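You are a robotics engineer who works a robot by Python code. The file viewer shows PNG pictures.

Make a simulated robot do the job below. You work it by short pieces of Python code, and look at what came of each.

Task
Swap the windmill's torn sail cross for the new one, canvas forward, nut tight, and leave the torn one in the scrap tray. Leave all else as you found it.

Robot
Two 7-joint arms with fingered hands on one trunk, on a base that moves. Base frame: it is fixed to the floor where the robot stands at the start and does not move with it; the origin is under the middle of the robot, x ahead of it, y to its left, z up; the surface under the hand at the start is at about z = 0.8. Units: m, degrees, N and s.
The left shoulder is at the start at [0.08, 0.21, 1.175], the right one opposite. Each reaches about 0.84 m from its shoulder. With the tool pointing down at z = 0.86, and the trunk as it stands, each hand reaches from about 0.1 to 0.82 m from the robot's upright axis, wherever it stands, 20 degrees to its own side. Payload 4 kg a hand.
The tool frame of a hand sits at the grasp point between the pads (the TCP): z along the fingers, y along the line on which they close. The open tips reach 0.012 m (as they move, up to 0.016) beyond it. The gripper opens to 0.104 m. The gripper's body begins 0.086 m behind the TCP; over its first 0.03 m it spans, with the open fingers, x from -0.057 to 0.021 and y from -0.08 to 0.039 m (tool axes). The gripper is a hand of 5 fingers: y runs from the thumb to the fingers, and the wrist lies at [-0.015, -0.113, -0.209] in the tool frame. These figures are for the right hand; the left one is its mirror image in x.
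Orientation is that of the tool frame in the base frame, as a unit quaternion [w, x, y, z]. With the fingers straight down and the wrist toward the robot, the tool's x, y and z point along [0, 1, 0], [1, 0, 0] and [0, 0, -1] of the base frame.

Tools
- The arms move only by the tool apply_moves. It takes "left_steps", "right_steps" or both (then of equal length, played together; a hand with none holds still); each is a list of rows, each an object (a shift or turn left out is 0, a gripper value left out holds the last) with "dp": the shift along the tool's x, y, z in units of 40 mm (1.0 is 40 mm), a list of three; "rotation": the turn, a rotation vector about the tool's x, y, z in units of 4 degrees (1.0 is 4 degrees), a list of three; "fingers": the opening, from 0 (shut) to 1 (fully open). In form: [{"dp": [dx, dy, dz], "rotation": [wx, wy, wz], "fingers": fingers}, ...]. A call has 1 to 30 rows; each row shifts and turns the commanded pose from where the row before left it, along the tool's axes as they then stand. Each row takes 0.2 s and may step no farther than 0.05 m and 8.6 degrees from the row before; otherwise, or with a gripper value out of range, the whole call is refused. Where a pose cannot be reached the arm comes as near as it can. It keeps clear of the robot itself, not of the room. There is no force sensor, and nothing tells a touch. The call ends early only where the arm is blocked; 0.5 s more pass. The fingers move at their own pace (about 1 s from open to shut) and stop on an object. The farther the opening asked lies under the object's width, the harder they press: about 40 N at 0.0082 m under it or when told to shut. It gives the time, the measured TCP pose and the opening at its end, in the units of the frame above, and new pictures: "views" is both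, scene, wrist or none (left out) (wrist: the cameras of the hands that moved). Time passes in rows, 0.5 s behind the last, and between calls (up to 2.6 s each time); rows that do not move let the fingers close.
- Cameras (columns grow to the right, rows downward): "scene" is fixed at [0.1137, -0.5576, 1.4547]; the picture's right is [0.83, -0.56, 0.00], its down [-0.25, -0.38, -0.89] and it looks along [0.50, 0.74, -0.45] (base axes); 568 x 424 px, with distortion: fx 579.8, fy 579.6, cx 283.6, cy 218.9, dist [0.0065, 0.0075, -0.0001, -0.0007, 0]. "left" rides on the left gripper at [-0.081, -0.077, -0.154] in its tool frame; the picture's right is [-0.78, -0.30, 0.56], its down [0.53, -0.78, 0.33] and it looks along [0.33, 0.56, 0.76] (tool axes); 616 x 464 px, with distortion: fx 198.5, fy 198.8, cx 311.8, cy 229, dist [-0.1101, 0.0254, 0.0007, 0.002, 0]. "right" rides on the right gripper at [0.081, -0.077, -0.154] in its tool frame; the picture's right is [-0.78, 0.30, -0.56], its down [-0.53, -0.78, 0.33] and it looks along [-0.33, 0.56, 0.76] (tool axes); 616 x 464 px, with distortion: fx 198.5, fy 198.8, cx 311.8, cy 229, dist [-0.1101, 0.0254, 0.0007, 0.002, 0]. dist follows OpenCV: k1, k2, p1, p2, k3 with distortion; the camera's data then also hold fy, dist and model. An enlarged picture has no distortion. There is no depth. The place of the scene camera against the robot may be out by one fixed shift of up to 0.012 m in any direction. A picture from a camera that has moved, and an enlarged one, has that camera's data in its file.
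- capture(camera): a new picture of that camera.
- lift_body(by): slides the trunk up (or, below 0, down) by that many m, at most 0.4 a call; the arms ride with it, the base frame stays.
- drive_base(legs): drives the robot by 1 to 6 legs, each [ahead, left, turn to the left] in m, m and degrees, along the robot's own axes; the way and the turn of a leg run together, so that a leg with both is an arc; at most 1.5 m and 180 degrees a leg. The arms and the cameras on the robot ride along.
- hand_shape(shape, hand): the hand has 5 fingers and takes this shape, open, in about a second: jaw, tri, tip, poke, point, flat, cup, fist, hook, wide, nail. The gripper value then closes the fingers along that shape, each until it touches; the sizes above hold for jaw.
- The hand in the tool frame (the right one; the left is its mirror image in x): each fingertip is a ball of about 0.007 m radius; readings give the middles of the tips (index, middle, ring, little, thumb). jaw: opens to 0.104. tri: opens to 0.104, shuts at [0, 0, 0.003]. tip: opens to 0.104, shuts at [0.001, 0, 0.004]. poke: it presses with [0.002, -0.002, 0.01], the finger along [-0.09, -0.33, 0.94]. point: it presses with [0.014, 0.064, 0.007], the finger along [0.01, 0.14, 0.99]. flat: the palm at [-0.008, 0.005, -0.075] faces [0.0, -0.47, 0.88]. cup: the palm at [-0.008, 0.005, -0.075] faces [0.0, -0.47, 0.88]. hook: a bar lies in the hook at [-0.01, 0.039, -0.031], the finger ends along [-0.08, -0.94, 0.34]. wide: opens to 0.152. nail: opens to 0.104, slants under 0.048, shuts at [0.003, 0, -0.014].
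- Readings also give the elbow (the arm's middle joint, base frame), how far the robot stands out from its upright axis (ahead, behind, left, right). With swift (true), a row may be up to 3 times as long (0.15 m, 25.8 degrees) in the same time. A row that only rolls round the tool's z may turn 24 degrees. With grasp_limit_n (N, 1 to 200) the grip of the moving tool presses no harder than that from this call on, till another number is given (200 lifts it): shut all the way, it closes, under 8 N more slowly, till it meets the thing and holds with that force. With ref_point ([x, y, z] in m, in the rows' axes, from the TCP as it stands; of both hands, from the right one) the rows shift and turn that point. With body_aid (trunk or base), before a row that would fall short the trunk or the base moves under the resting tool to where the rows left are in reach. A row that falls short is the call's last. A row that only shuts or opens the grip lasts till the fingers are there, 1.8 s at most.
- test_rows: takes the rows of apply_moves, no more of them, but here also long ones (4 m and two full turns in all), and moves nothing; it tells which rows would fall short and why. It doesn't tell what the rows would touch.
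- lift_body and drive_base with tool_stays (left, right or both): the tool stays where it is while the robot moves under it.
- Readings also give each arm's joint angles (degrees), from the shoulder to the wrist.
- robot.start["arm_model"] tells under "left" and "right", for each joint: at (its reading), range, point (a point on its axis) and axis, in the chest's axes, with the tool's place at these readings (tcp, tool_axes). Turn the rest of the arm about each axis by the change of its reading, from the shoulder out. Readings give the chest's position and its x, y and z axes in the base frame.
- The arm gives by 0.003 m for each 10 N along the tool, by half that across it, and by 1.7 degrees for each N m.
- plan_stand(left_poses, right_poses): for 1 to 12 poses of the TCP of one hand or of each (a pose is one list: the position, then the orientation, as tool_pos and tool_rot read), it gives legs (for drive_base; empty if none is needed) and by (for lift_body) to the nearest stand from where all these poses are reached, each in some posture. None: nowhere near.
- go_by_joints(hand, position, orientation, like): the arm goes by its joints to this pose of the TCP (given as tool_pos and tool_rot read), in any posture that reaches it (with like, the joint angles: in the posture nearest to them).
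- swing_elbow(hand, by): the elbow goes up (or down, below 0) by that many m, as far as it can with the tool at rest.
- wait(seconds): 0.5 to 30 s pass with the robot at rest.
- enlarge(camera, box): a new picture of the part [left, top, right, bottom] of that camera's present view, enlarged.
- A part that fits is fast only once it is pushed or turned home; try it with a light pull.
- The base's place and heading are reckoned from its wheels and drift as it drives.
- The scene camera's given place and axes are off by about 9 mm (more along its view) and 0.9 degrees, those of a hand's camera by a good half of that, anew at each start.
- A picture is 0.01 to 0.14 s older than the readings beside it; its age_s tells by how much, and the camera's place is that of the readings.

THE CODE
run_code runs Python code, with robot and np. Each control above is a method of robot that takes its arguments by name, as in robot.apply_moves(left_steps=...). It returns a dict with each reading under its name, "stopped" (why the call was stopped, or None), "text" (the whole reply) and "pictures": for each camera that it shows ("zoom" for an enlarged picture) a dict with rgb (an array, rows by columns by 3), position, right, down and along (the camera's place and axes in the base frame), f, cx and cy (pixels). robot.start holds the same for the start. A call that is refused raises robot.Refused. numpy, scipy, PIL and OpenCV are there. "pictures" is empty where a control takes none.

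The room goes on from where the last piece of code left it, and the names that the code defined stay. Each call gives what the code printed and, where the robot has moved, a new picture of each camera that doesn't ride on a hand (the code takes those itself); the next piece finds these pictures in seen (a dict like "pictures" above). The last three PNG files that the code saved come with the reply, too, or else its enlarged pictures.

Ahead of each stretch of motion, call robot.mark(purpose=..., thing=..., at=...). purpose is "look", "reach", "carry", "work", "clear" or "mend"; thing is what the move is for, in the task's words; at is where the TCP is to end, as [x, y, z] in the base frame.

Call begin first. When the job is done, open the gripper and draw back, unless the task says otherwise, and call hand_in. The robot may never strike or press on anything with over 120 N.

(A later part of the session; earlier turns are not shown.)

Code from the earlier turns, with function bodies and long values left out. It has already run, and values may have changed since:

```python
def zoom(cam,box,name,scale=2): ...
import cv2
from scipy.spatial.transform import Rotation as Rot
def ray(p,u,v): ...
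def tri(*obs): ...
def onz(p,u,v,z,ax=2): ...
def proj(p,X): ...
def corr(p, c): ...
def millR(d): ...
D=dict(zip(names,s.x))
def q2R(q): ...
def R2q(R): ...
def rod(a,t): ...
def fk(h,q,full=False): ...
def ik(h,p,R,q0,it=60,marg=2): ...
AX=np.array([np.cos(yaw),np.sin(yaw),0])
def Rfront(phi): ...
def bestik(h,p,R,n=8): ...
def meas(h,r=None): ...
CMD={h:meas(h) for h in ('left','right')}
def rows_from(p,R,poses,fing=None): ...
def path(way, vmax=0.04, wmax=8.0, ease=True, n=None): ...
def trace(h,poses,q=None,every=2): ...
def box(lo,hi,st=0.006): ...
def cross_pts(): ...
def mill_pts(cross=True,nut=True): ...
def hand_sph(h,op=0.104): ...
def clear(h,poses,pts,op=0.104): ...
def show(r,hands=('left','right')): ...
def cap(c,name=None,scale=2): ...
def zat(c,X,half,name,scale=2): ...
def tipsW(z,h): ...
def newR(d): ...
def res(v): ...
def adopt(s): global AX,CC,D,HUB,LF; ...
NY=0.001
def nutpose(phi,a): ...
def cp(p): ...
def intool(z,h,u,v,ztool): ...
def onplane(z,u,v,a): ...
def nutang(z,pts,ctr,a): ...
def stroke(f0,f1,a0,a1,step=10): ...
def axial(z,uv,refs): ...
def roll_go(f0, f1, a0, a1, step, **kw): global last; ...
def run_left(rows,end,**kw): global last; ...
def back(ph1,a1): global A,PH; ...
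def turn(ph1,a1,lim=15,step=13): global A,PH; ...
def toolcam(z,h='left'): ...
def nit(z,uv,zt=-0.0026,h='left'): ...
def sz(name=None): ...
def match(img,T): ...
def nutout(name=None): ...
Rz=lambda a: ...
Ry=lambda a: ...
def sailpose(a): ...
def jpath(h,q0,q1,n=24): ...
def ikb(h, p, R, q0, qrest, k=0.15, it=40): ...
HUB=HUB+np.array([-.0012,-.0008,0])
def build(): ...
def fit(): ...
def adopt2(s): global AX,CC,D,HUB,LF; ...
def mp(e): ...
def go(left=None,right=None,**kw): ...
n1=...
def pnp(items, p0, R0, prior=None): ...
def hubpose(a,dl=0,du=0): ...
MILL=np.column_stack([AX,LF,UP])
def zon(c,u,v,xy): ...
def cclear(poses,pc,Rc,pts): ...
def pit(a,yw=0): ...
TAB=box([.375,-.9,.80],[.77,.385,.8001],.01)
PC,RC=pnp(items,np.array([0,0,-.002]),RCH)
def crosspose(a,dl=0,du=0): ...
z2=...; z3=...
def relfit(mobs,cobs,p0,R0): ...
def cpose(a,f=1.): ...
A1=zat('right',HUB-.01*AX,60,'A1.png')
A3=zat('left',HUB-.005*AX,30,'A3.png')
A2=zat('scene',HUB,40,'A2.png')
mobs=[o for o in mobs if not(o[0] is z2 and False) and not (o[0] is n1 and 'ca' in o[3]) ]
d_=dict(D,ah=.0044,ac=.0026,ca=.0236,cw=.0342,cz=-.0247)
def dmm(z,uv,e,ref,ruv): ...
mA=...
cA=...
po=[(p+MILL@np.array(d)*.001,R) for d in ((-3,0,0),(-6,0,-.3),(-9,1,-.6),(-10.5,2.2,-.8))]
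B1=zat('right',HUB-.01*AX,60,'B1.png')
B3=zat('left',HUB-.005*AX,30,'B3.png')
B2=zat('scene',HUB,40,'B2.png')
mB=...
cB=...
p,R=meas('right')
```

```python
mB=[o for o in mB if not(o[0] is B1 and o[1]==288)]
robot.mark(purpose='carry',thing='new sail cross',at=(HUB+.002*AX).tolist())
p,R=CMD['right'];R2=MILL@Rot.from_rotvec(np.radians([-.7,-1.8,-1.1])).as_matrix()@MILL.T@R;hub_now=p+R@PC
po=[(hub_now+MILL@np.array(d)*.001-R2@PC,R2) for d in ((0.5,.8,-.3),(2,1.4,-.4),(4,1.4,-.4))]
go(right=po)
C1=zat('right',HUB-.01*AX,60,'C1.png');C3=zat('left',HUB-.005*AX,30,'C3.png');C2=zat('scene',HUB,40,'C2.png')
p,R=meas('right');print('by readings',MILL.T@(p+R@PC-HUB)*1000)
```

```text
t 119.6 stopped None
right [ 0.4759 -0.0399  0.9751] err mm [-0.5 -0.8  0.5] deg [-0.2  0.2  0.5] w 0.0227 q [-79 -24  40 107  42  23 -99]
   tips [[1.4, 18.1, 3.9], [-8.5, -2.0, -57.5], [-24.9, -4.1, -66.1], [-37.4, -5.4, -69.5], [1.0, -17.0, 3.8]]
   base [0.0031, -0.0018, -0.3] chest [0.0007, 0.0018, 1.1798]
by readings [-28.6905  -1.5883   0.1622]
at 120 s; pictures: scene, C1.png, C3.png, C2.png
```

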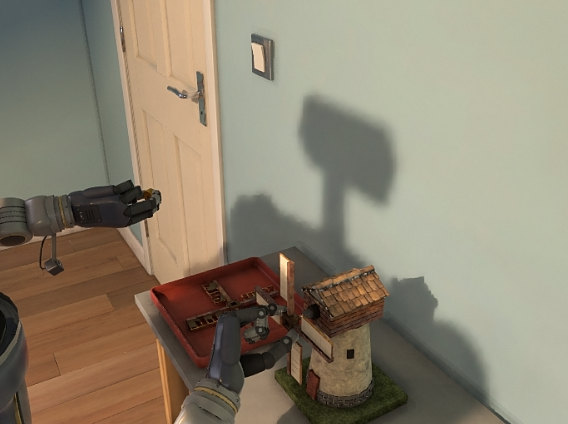

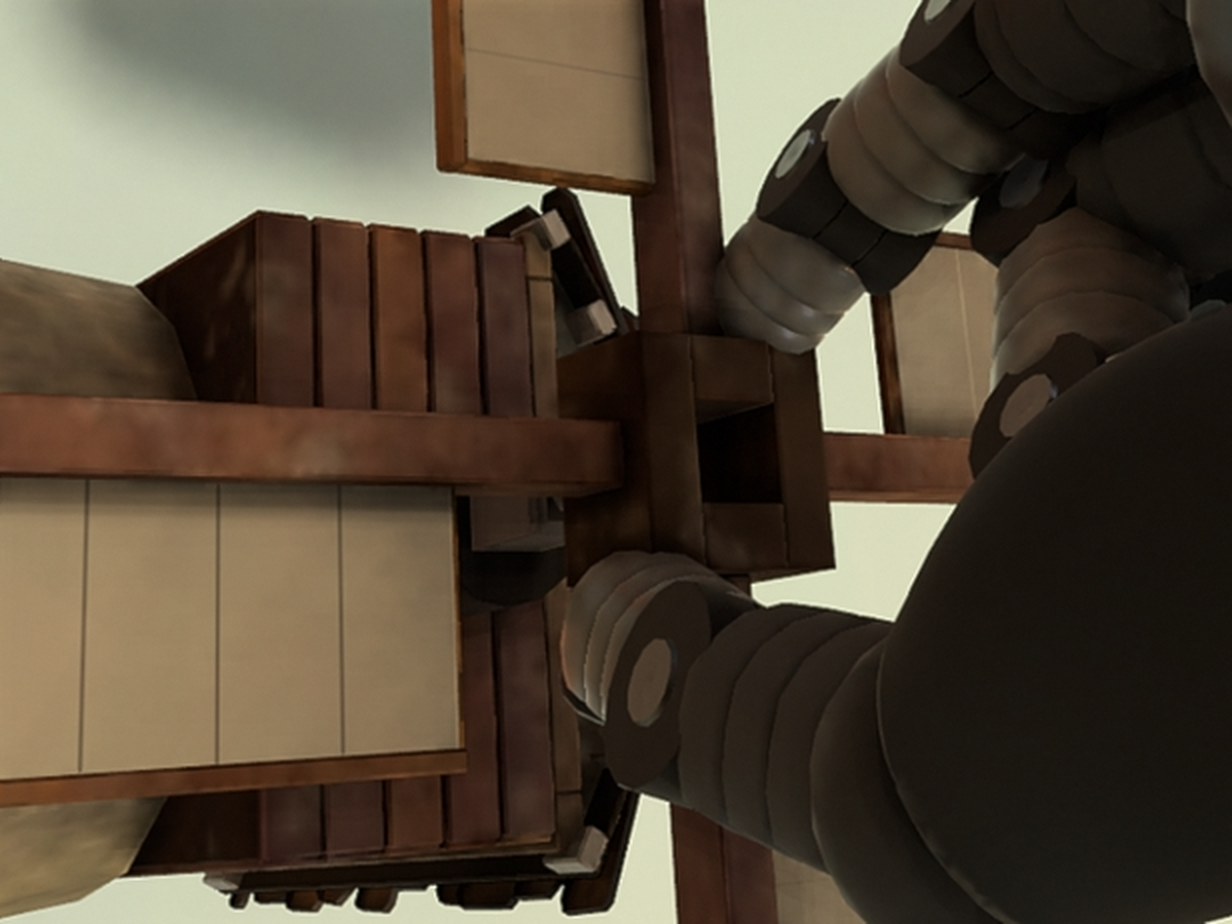

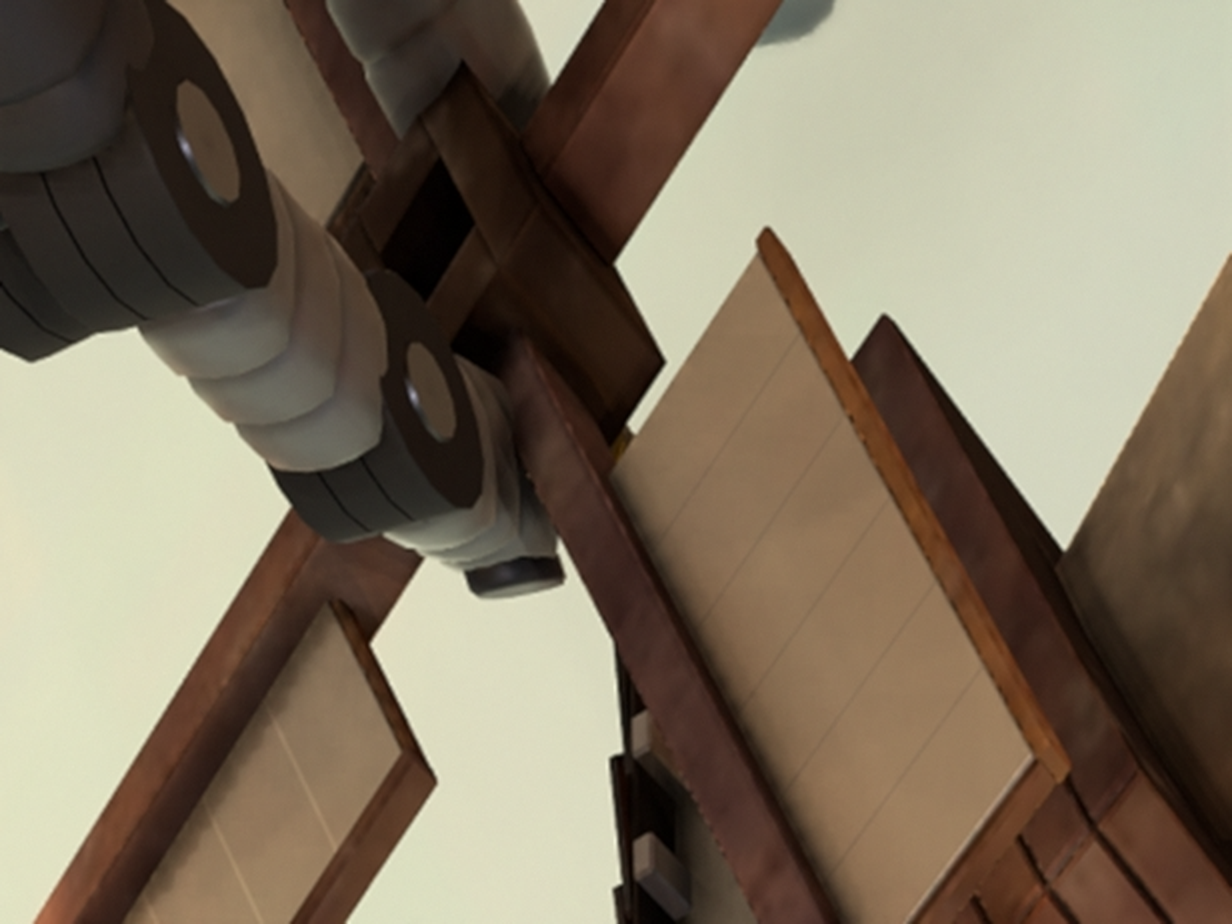

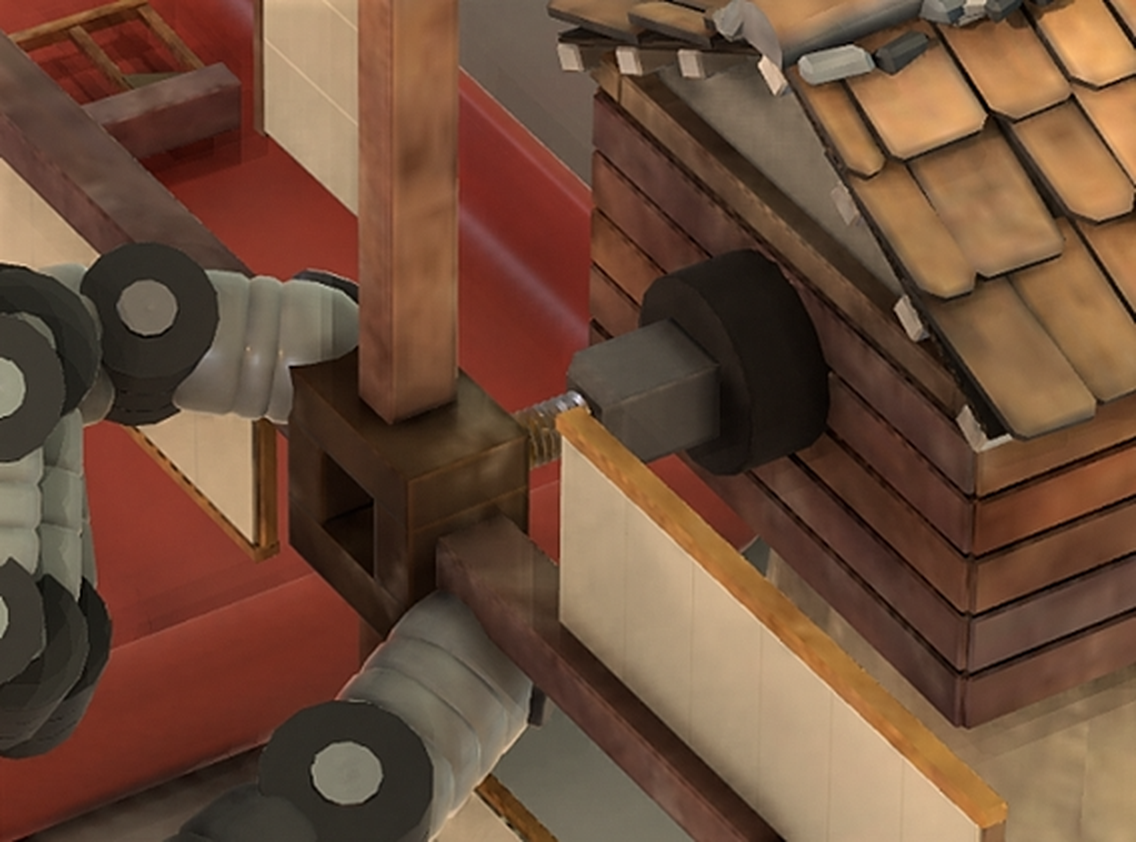

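```python
mC=[(C2,720,366,'t,-ah,ah'),(C2,717,436,'t,-ah,-ah'),(C2,668,319,'t,ah,ah'),(C2,963,727,'ca,-cw,cz'),(C3,885,314,'ca,cw,cz'),(C1,257,211,'ca,cw,cz'),(C1,472,550,'t,-ah,-ah')]
cC=[(C1,639,333,'0,h,-h'),(C1,815,348,'0,h,h'),(C1,835,568,'0,-h,h'),(C1,555,360,'t,h,-h'),(C1,774,403,'0,ho,ho'),(C1,783,503,'0,-ho,ho'),(C1,702,503,'0,-ho,-ho'),(C1,441,170,'la,s0,-lw'),(C1,467,770,'la,-lw,-s0'),
(C2,410,480,'0,-h,h'),(C2,529,435,'t,-h,h'),(C2,289,544,'0,h,-h'),(C2,375,499,'0,-ho,ho'),(C2,323,447,'0,ho,ho'),(C2,322,526,'0,ho,-ho'),(C2,375,580,'0,-ho,-ho'),(C2,394,424,'sf,-w,h'),(C2,439,542,'sf,-h,w'),(C2,569,416,'la,-s0,lw'),(C2,1001,818,'la,-R,lw'),
(C3,462,61,'0,-h,-h'),(C3,665,363,'t,h,-h'),(C3,440,155,'0,-ho,-ho'),(C3,474,222,'0,ho,-ho'),(C3,766,229,'la,s0,-lw'),(C3,1069,772,'la,R,-lw'),(C3,436,780,'la,lw,s0')]
Pm,Rm=relfit(mobs+mC,cC,np.array([-.028,0,0]),np.eye(3))
```

```text
front centre (a,l,u) mm [-27.   -1.    0.3] back [-13.1  -0.9   0.1] rot deg [-0.   0.9  0.4] sd [0.2 0.2 0.2] [0.2 0.5 0.3] {'st': 13.2, 'ah': 4.4, 'ac': 2.5, 'ca': 23.8, 'cw': 34.2, 'cz': -24.6}
[  2.1   1.4   1.1   0.2   0.2   0.4   0.4   0.4   0.3   0.1   0.2   0.8   1.3   0.1   0.7   0.4   0.8   0.4   1.    0.5   0.2   1.6   0.2   1.4
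   4.2   1.1   1.6   1.    0.9   0.1   0.4   0.6   0.5   0.1   0.3   0.3   0.3   0.9   0.5   0.6   1.4 218.3   0.7   0.6   1.3   0.9   0.6   0.3
   0.4   0.6   0.4   1.    0.3   0.5   1.2   1.    0.6   0.8   0.5   0.5   0.9   1.2   0.8   2.3   7.1   1.    0.6   1.8   3.6   1.5   1.5]
at 120 s; pictures: none, as the robot has not moved
```

```python
d_.update(ca=.0238,cw=.0342,cz=-.0246)
for e in ('ca,cw,cz','ca,-cw,cz'): print(e,proj(cp(C3),HUB+MILL@np.array(eval(e,{},d_))))
fixl=lambda L:[(p,u,v,'ca,-cw,cz') if (p['cam']=='left' and e=='ca,cw,cz') else (p,u,v,e) for p,u,v,e in L]
mobs=fixl(mobs);mC=fixl(mC)
Pm,Rm=relfit(mobs+mC,[o for o in cC if not(o[0] is C3 and o[1]==462)],np.array([-.028,0,0]),np.eye(3))
```

```text
ca,cw,cz [1136.052   755.7026]
ca,-cw,cz [884.7346 298.3667]
front centre (a,l,u) mm [-27.1  -1.1   0.3] back [-13.1  -1.1   0. ] rot deg [-0.1  1.2  0.2] sd [0.2 0.2 0.2] [0.2 0.4 0.3] {'st': 13.2, 'ah': 4.4, 'ac': 2.6, 'ca': 24.2, 'cw': 34.4, 'cz': -24.5}
[1.9 1.2 1.  0.2 0.2 0.5 0.4 0.4 0.3 0.1 0.1 0.9 1.2 0.1 0.7 0.5 0.7 0.2 0.9 0.5 0.2 1.6 0.2 1.4 4.2 0.4 0.6 0.2 1.1 0.2 0.4 0.5 0.5 0.3 0.4 0.2 0.2
 1.  0.8 0.5 0.3 0.7 0.2 0.5 1.1 0.9 0.6 0.5 0.5 0.6 0.5 1.  0.4 0.4 1.4 0.9 0.5 0.8 0.3 0.6 0.9 1.4 0.8 2.6 1.7 1.1 1.3 3.  1.2 1. ]
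at 120 s; pictures: none, as the robot has not moved
```

```python
MB=[325,285,375,335]
def millpic():
    z=robot.enlarge(camera='scene',box=MB)['pictures']['zoom'];return cv2.cvtColor(z['rgb'],cv2.COLOR_RGB2GRAY),z['f']
G0,f0_=millpic();print(G0.shape)
def millshift():
    G,_=millpic();T=G0[60:360,150:450];m=cv2.matchTemplate(G,T,cv2.TM_CCOEFF_NORMED);_,q,_,l=cv2.minMaxLoc(m)
    return ((np.array(l)-[150,60])/f0_*820).round(2),round(q,2)
print(millshift())
p,R=CMD['right']
def adv(L): 
    p,R=CMD['right'];go(right=[(p+MILL@np.array(d)*.001,R) for d in L],quiet=True)
    pm,Rm_=meas('right');ms=millshift();print('by readings',(MILL.T@(pm+Rm_@PC-HUB)*1000).round(1),'err',((pm-CMD['right'][0])*1000).round(1),'mill',ms);return np.abs(ms[0]).max()<0.45
ok=adv([(1,.9,0),(3,.9,0),(5,.9,0)])
if ok: ok=adv([(2.5,0,0),(5,0,0),(7,0,0)])
D1=zat('right',HUB-.01*AX,60,'D1.png');D3=zat('left',HUB-.005*AX,30,'D3.png');D2=zat('scene',HUB,40,'D2.png')
```

```text
(421, 568)
(array([0., 0.]), 1.0)
by readings [-22.4   0.6  -0.3] err [0.8 0.4 0. ] mill (array([0., 0.]), 1.0)
by readings [-14.5   0.9  -0. ] err [1.8 0.7 0.3] mill (array([0., 0.]), 1.0)
at 122 s; pictures: scene, D1.png, D3.png, D2.png
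```

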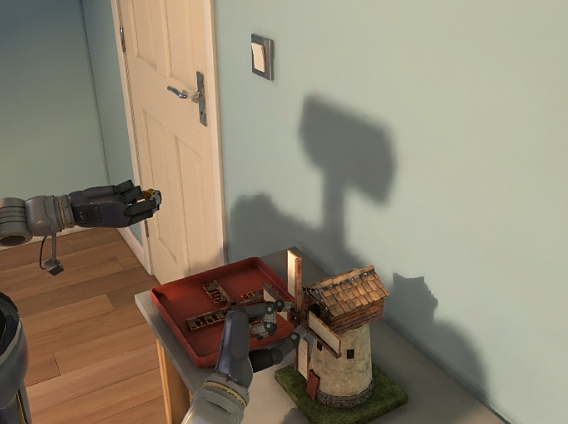

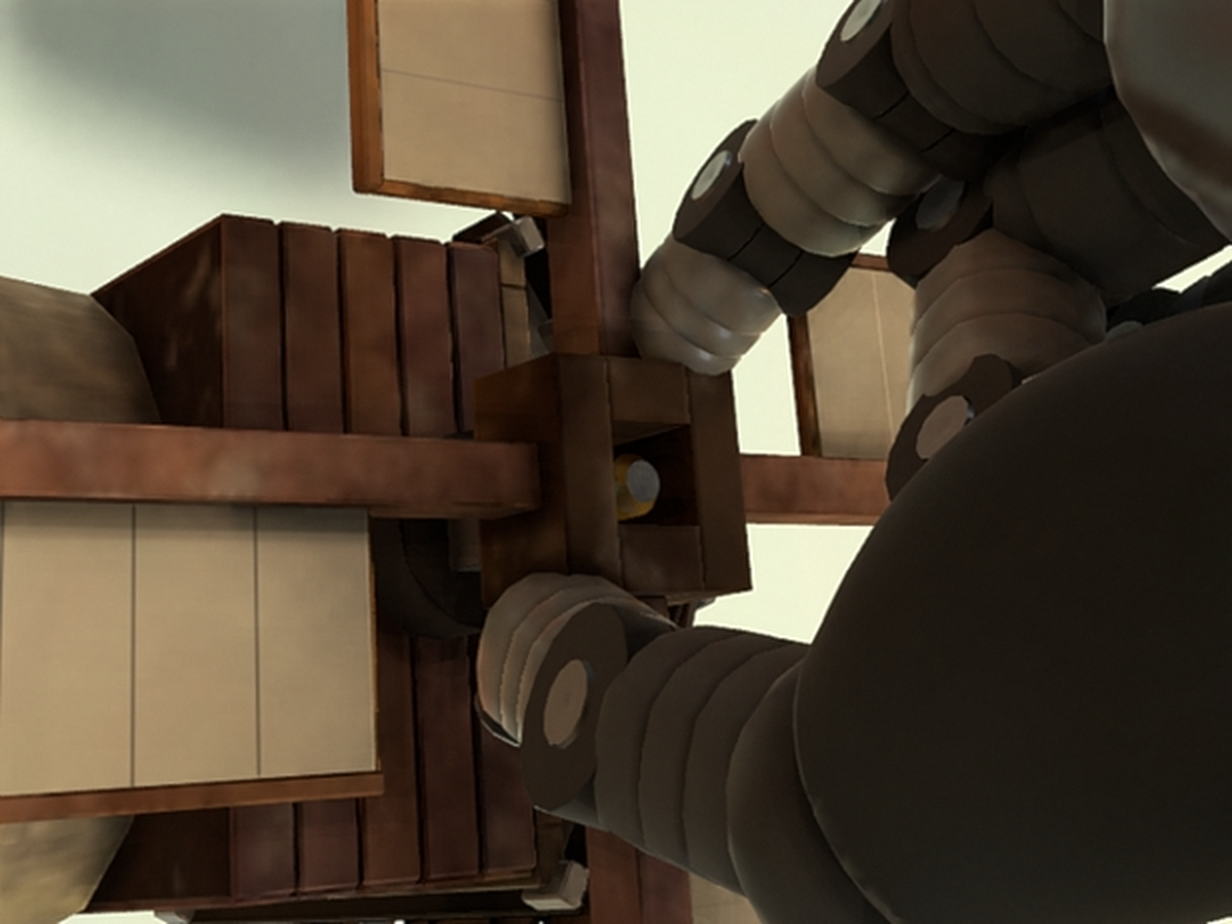

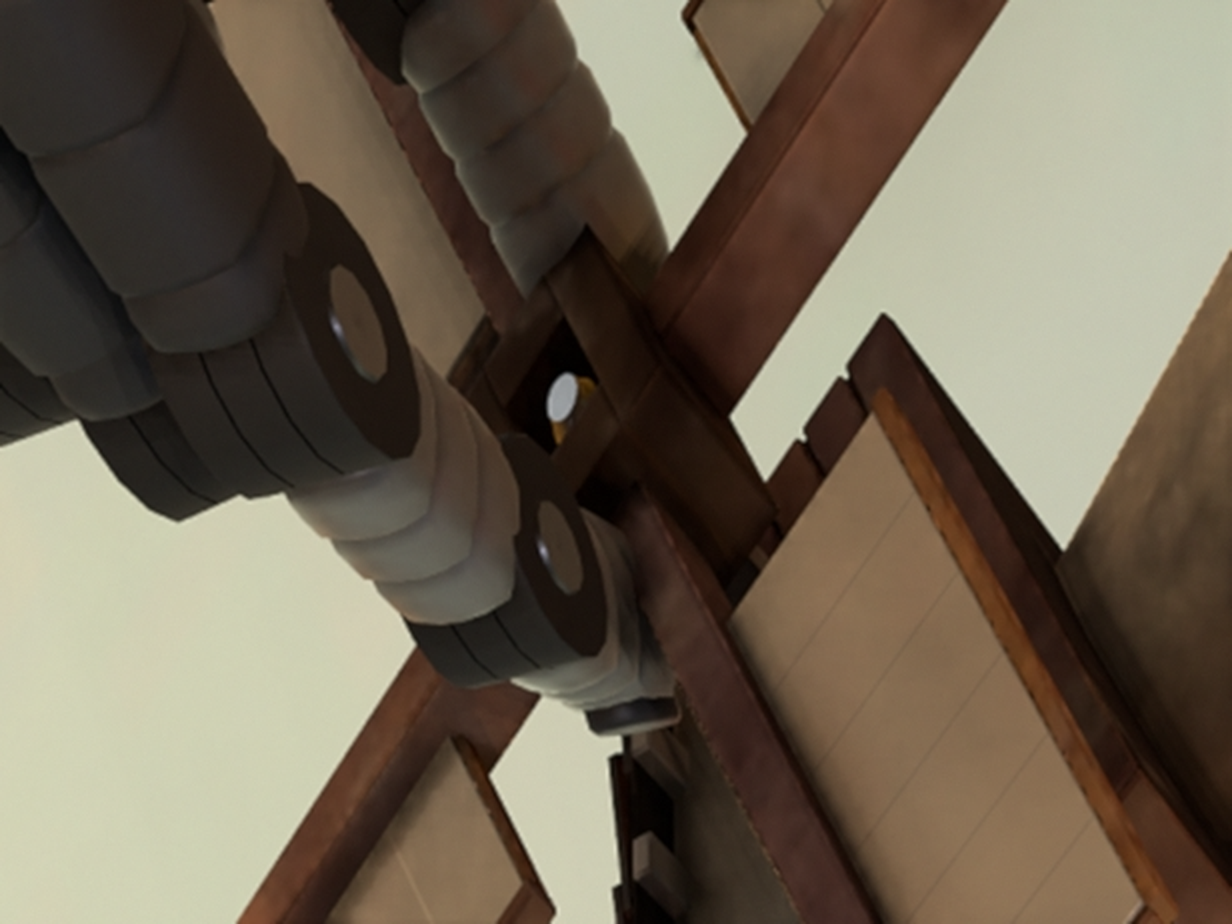

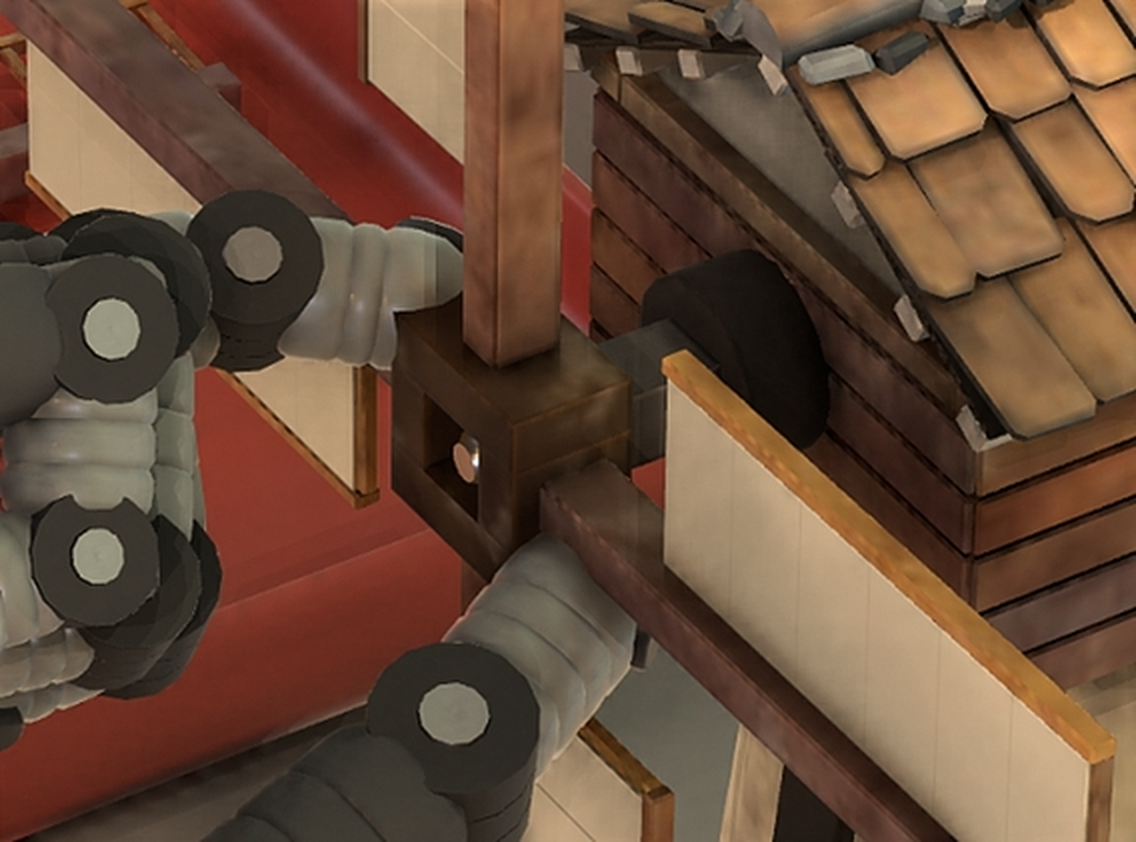

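```python
mD=[(D2,466,460,'-st,0,0'),(D2,668,319,'t,ah,ah'),(D2,963,727,'ca,-cw,cz'),(D3,884,313,'ca,-cw,cz'),(D3,562,397,'-st,0,0'),(D1,221,215,'ca,cw,cz'),(D1,643,481,'-st,0,0')]
cD=[(D1,555,353,'0,h,-h'),(D1,731,369,'0,h,h'),(D1,751,589,'0,-h,h'),(D1,473,380,'t,h,-h'),(D1,691,424,'0,ho,ho'),(D1,700,525,'0,-ho,ho'),(D1,619,524,'0,-ho,-ho'),(D1,357,191,'la,s0,-lw'),(D1,384,792,'la,-lw,-s0'),
(D2,513,423,'0,-h,h'),(D2,631,378,'t,-h,h'),(D2,392,487,'0,h,-h'),(D2,478,441,'0,-ho,ho'),(D2,426,391,'0,ho,ho'),(D2,425,470,'0,ho,-ho'),(D2,478,523,'0,-ho,-ho'),(D2,496,369,'sf,-w,h'),(D2,542,485,'sf,-h,w'),(D2,674,359,'la,-s0,lw'),(D2,1108,754,'la,-R,lw'),
(D3,587,227,'0,-h,-h'),(D3,779,513,'t,h,-h'),(D3,564,317,'0,-ho,-ho'),(D3,598,384,'0,ho,-ho'),(D3,882,389,'la,s0,-lw'),(D3,555,912,'la,lw,s0')]
Pm,Rm=relfit(mobs+mD,cD,np.array([-.014,0,0]),np.eye(3))
```

```text
front centre (a,l,u) mm [-14.    0.7   0.8] back [-0.1  0.9  0.6] rot deg [-0.3  0.8  1.2] sd [0.2 0.2 0.2] [0.3 0.5 0.4] {'st': 13.0, 'ah': 4.4, 'ac': 2.6, 'ca': 24.3, 'cw': 34.4, 'cz': -24.6}
[1.8 1.1 0.7 0.2 0.2 0.5 0.4 0.4 0.3 0.1 0.2 0.9 1.  0.2 0.8 0.6 0.8 0.2 0.7 0.5 0.2 1.6 0.3 1.4 4.3 0.3 0.7 0.1 1.1 0.2 0.4 0.5 0.5 0.3 0.4 0.2 0.2
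 1.2 0.4 0.4 1.2 0.1 1.2 0.1 0.6 0.7 0.5 0.4 0.5 0.6 0.2 1.4 0.4 1.  1.2 0.4 0.8 0.3 0.1 0.5 0.4 1.2 1.3 1.9 5.9 0.9 0.5 0.6 2.7 2.5]
at 122 s; pictures: none, as the robot has not moved
```

```python
ok=adv([(1,-.7,-.4),(3,-.8,-.4),(5,-.8,-.4)])
if ok: ok=adv([(2.5,0,0),(5,0,0),(7.5,0,0),(9,0,0)])
E1=zat('right',HUB,60,'E1.png');E3=zat('left',HUB+.005*AX,30,'E3.png');E2=zat('scene',HUB,40,'E2.png')
```

```text
by readings [-10.1   0.   -0.6] err [1.1 0.7 0.1] mill (array([0., 0.]), 1.0)
by readings [-0.8 -0.6 -0.8] err [ 1.4  0.1 -0.1] mill (array([0., 0.]), 0.99)
at 124 s; pictures: scene, E1.png, E3.png, E2.png
```

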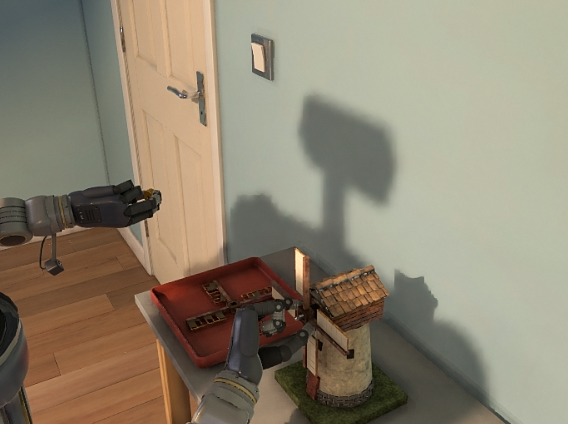

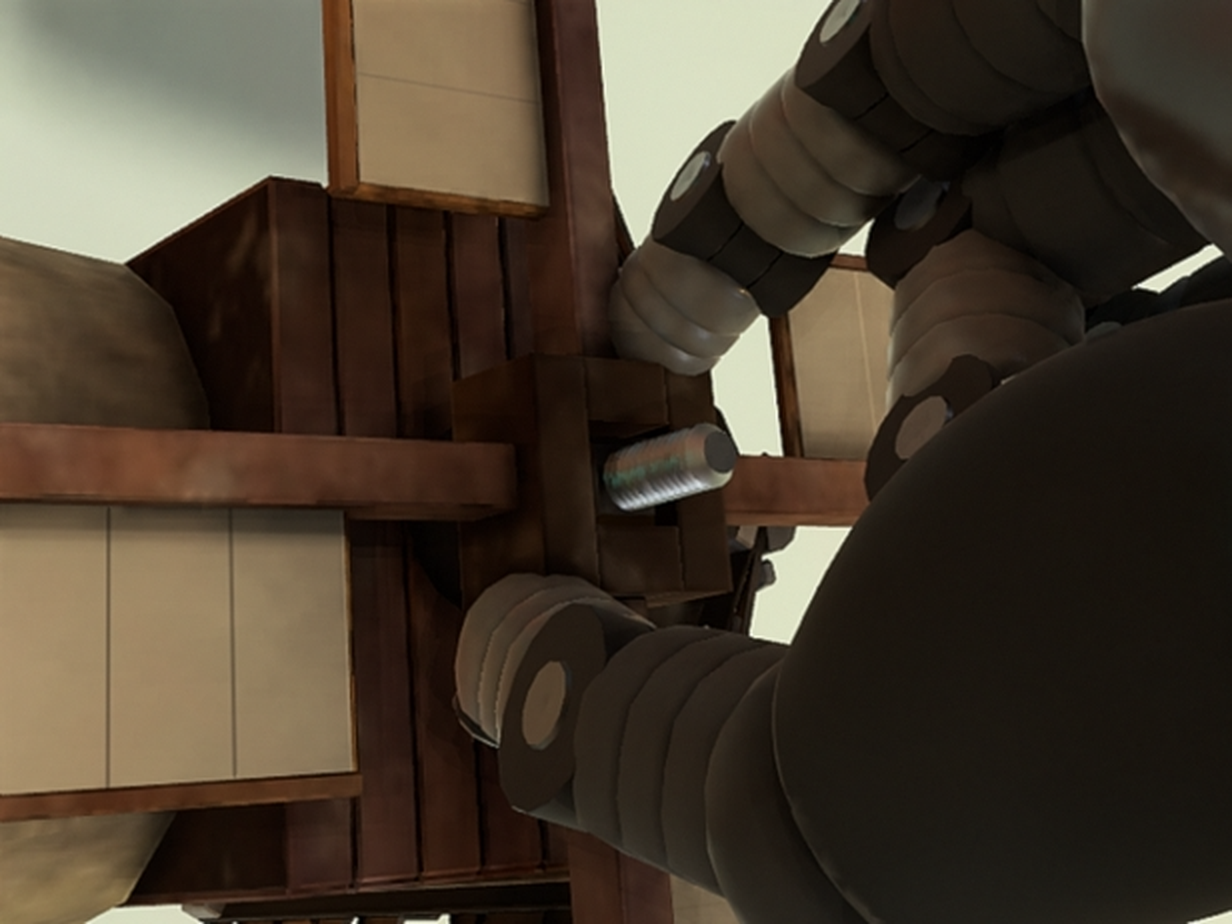

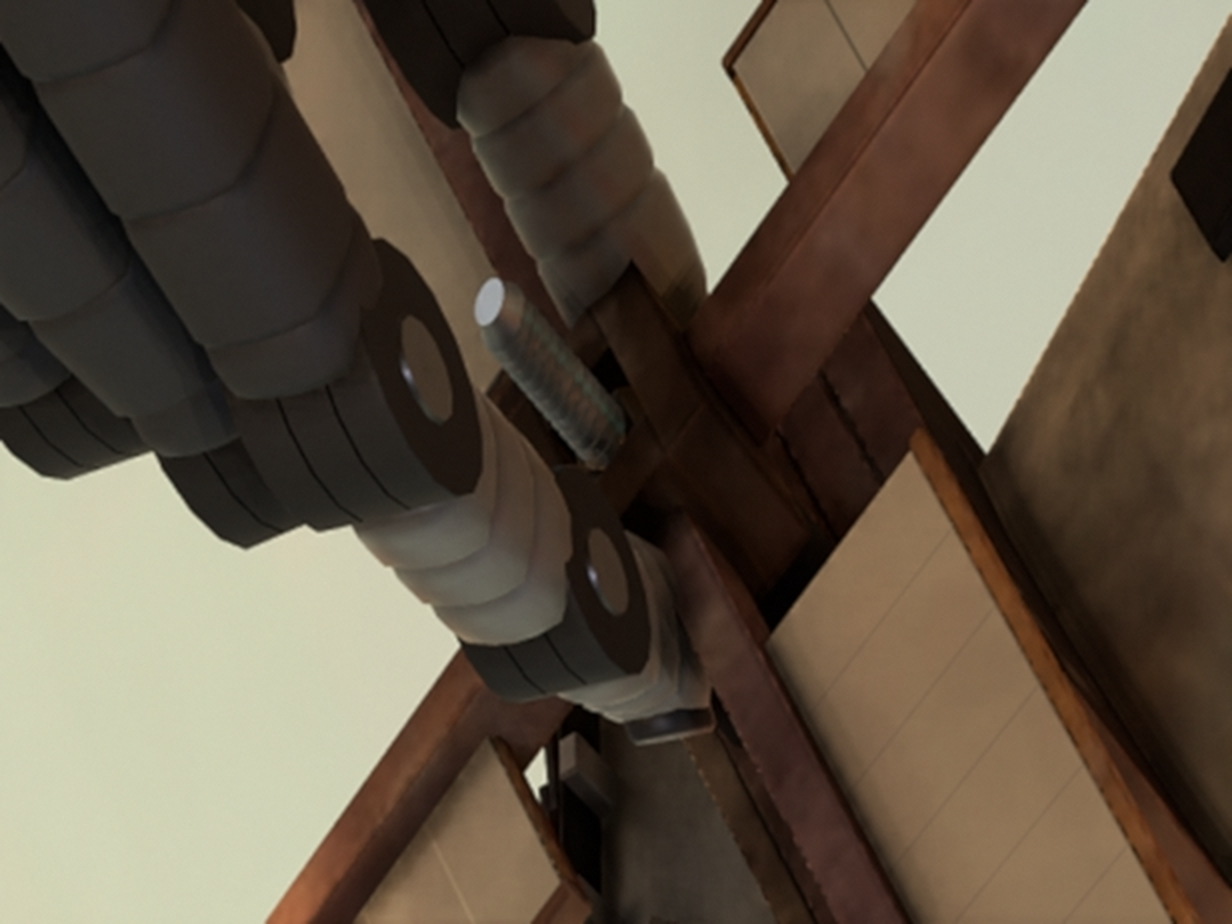

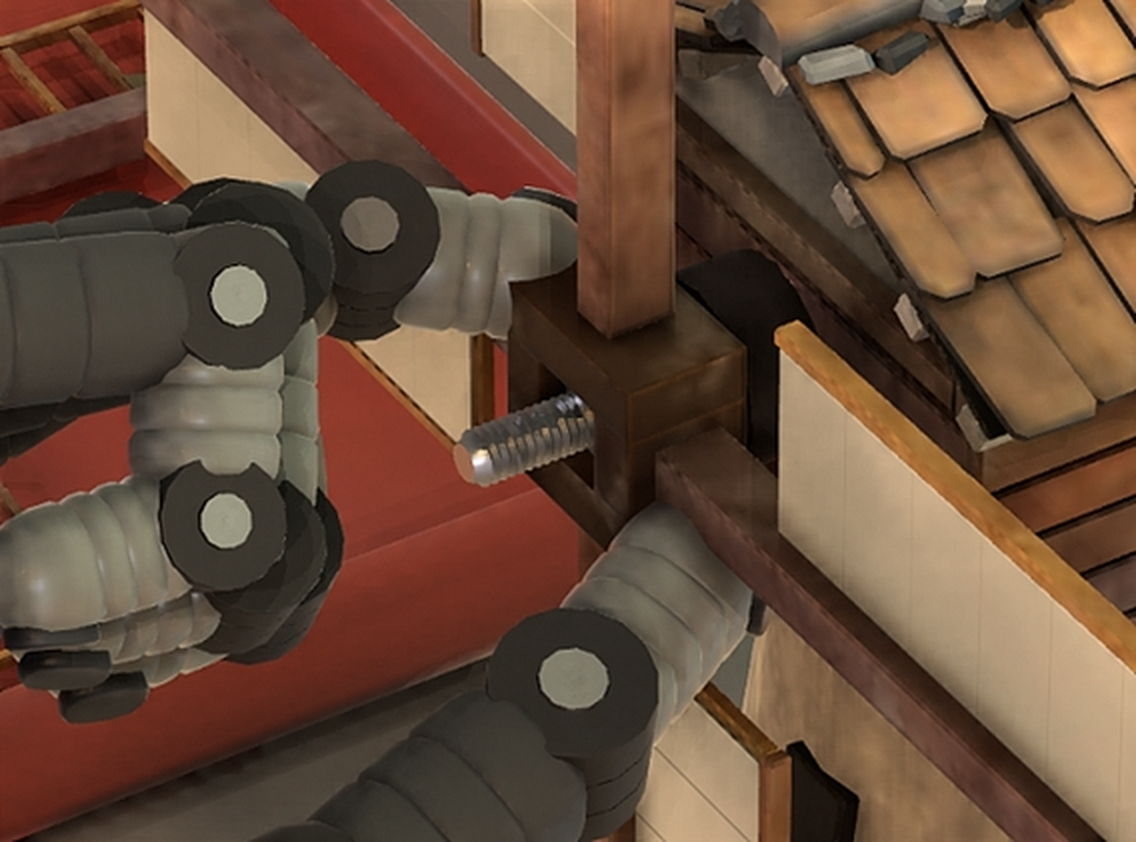

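```python
print(axial(E2,(628,393),[('-st,0,0',(466,460))]) if False else '', [(e,(np.array(uv)-proj(cp(E2),mp(e))).round(1)) for e,uv in [('0,-h,h',(628,393)),('t,-h,h',(746,348)),('-st,0,0',(465,460))]])
ok=adv([(.7,0,0),(1.4,0,0)])
F2=zat('scene',HUB,40,'F2.png')
pl,Rl=meas('left');F0=zat('left',pl,60,'F0.png')
CMD['left']=(pl,Rl)
def lpose(phi,a): 
    R=Rfront(phi);return HUB+a*AX-NY*R[:,1],R
for ph0 in (-45,0,60):
    wayL=[(pl,Rl),(np.array([.455,.2,1.005]),Rz(12)@Rfront(max(ph0,60))),(np.array([.44,.04,.99]),Rz(2)@Rfront(ph0*.6+25)),lpose(ph0,-.055),lpose(ph0,-.018)]
    poL=path(wayL,vmax=.045,wmax=8.4);n=int(np.ceil((215-ph0)/45))
    rows=rows_from(pl,Rl,poL[1::2]+[poL[-1]])+[{'rotation':[0,0,(215-ph0)/n/4]}]*n+[{'rotation':[0,0,-260/4/4]}]*4
    print(ph0,len(poL),len(rows),robot.test_rows(left_steps=rows)['text'][:420])
```

```text
[('0,-h,h', array([-9.9, -0.9])), ('t,-h,h', array([-10.,  -2.])), ('-st,0,0', array([ 2.6, -6.6]))]
by readings [0.1 1.  0.7] err [1.  1.6 1.4] mill (array([0., 0.]), 0.98)
-45 20 21 left hand would fall short: row 9, 10, 11, 12, 15, 16, 17, 18, 19, 21 (row 9: the arm would meet the other arm; short by 0.004 m and 3.0 degrees; the last pose is in reach with the trunk moved by 0.05 m; with body_aid the robot looks for a place from which the rows are in reach)
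left fingertips at the last pose, as now bent (base frame): [[0.483, -0.034, 0.994], [0.484, -0.021, 0.983], [0.414, -0.02, 0.957], [0.41, -
0 14 17 left hand would fall short: row 11, 12, 13, 14, 15, 17 (row 11: joint 5 at its end (1 is at the shoulder); short by 0.001 m and 13.0 degrees; the last pose is in reach with the trunk moved by 0.05 m; with body_aid the robot looks for a place from which the rows are in reach)
left fingertips at the last pose, as now bent (base frame): [[0.483, -0.033, 0.994], [0.484, -0.02, 0.983], [0.414, -0.019, 0.956], [0.41, -0.01
60 12 15 left hand would fall short: row 9, 10, 11, 12, 13, 15 (row 9: joint 5 at its end (1 is at the shoulder); short by 0.0 m and 38.0 degrees; the last pose is in reach with the trunk moved by 0.05 m; with body_aid the robot looks for a place from which the rows are in reach)
left fingertips at the last pose, as now bent (base frame): [[0.483, -0.032, 0.994], [0.484, -0.02, 0.983], [0.414, -0.018, 0.957], [0.41, -0.01, 0.
at 124 s; pictures: scene, F2.png, F0.png
```

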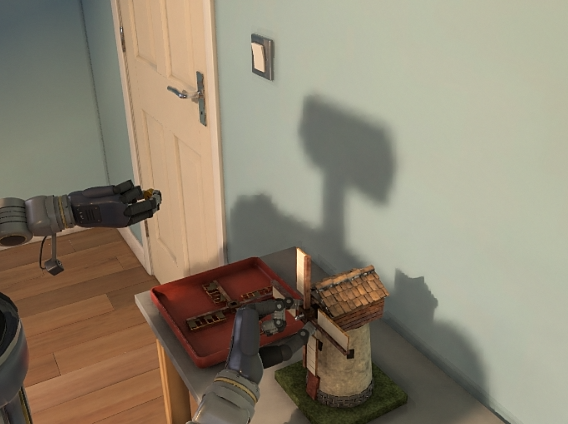

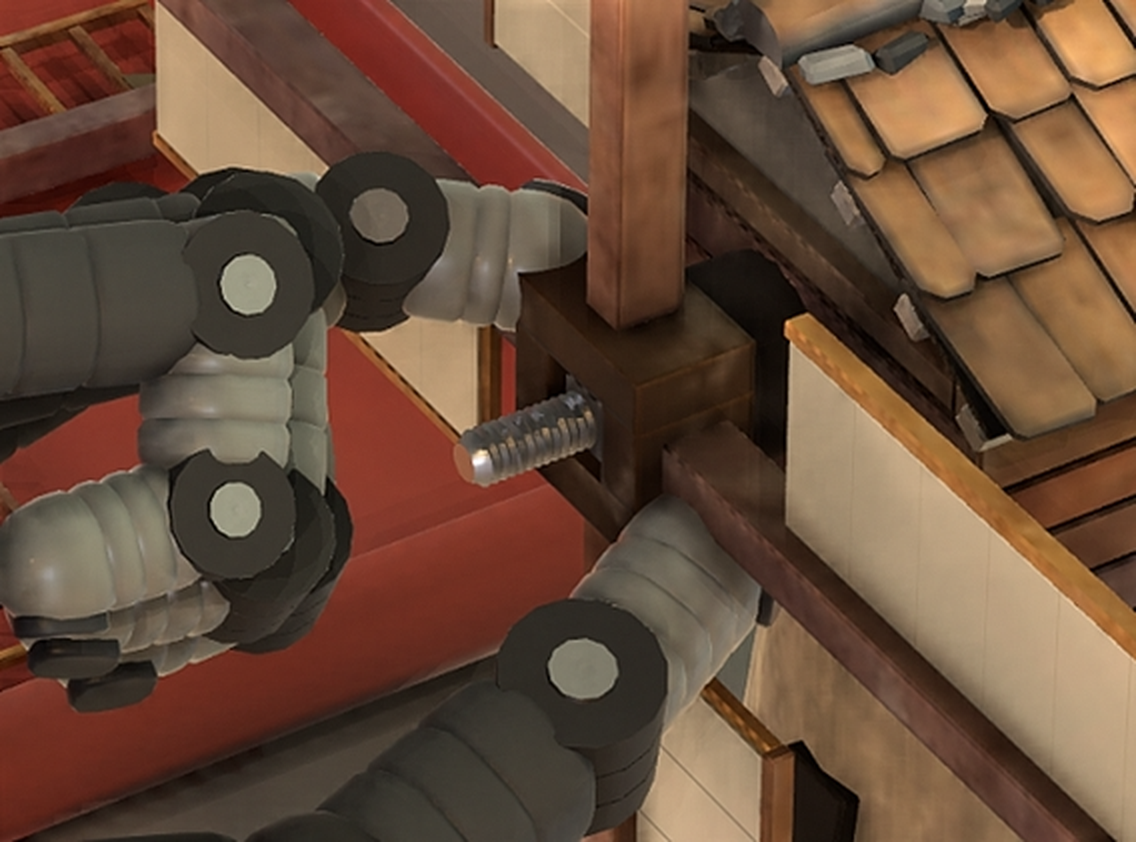

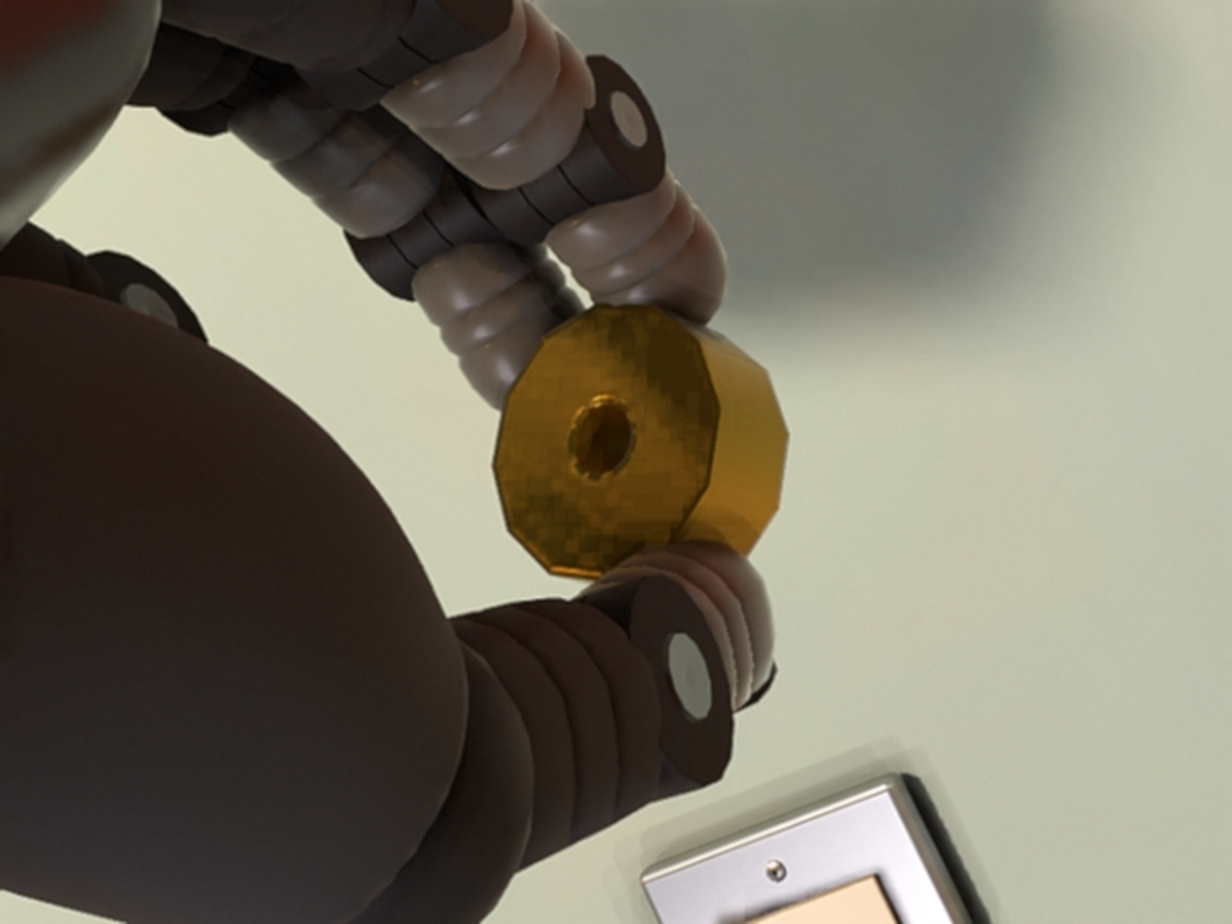

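```python
p,R=CMD['right']
back_=[(p,R)]+[(p-d*AX,R) for d in (.003,.010,.02,.032)]
way=[back_[-1],(np.array([.452,-.12,.985]),Rz(3)@R),(np.array([.47,-.33,1.02]),Rz(12)@R)]
poR=path(way,vmax=.045);trace('right',poR,every=3)
print(clear('right',poR,np.vstack([mill_pts(nut=False),TAB]),0.045))
t=robot.test_rows(right_steps=rows_from(p,R,back_+poR))['text'];print(t[:200])
if t.startswith('every'):
    robot.mark(purpose='clear',thing='new sail cross',at=poR[-1][0].tolist())
    go(right=back_+poR,rf=[0.42]+[None]*(len(back_+poR)-1))
    G1=zat('right',HUB,30,'G1.png');G2=zat('scene',HUB,40,'G2.png');G3=zat('left',HUB,30,'G3.png')
```

```text
0 [ 0.467 -0.054  0.976] [-77 -27  38 109  41  24 -96] elb [ 0.03 -0.35  0.92] wr [ 0.25 -0.15  0.92] e 0.0
3 [ 0.452 -0.164  0.992] [-81 -56  45 112  41  38 -72] elb [ 0.03 -0.46  1.02] wr [ 0.25 -0.28  0.94] e 0.0001
6 [ 0.461 -0.283  1.011] [-76 -66  59 100  19  52 -32] elb [-0.01 -0.47  1.06] wr [ 0.27 -0.41  0.96] e 0.0001
8 [ 0.47 -0.33  1.02] [-77 -66  66  91  13  59 -20] elb [-0.   -0.47  1.06] wr [ 0.28 -0.47  0.97] e 0.0
[14, 25, 40, 40, 55, 77, 80, 82, 82]
every row is in reach
right fingertips at the last pose, as now bent (base frame): [[0.473, -0.313, 1.029], [0.415, -0.344, 1.023], [0.408, -0.354, 1.037], [0.404, -0.361, 1.047], [0.478, -0.345, 1.01
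t 129.1 stopped None
right [ 0.4712 -0.3315  1.0217] err mm [ 1.2 -1.5  1.7] deg [-0.2 -0.1  0.3] w 0.0437 q [-76 -66  67  92  12  59 -19]
   tips [[0.0, 30.1, 4.5], [-7.8, -4.0, -48.4], [-24.9, -7.3, -55.3], [-37.0, -8.2, -61.6], [-0.1, -30.3, 3.3]]
   base [0.0031, -0.0018, -0.3] chest [0.002, 0.0001, 1.1772]
at 129 s; pictures: scene, G1.png, G2.png, G3.png
```

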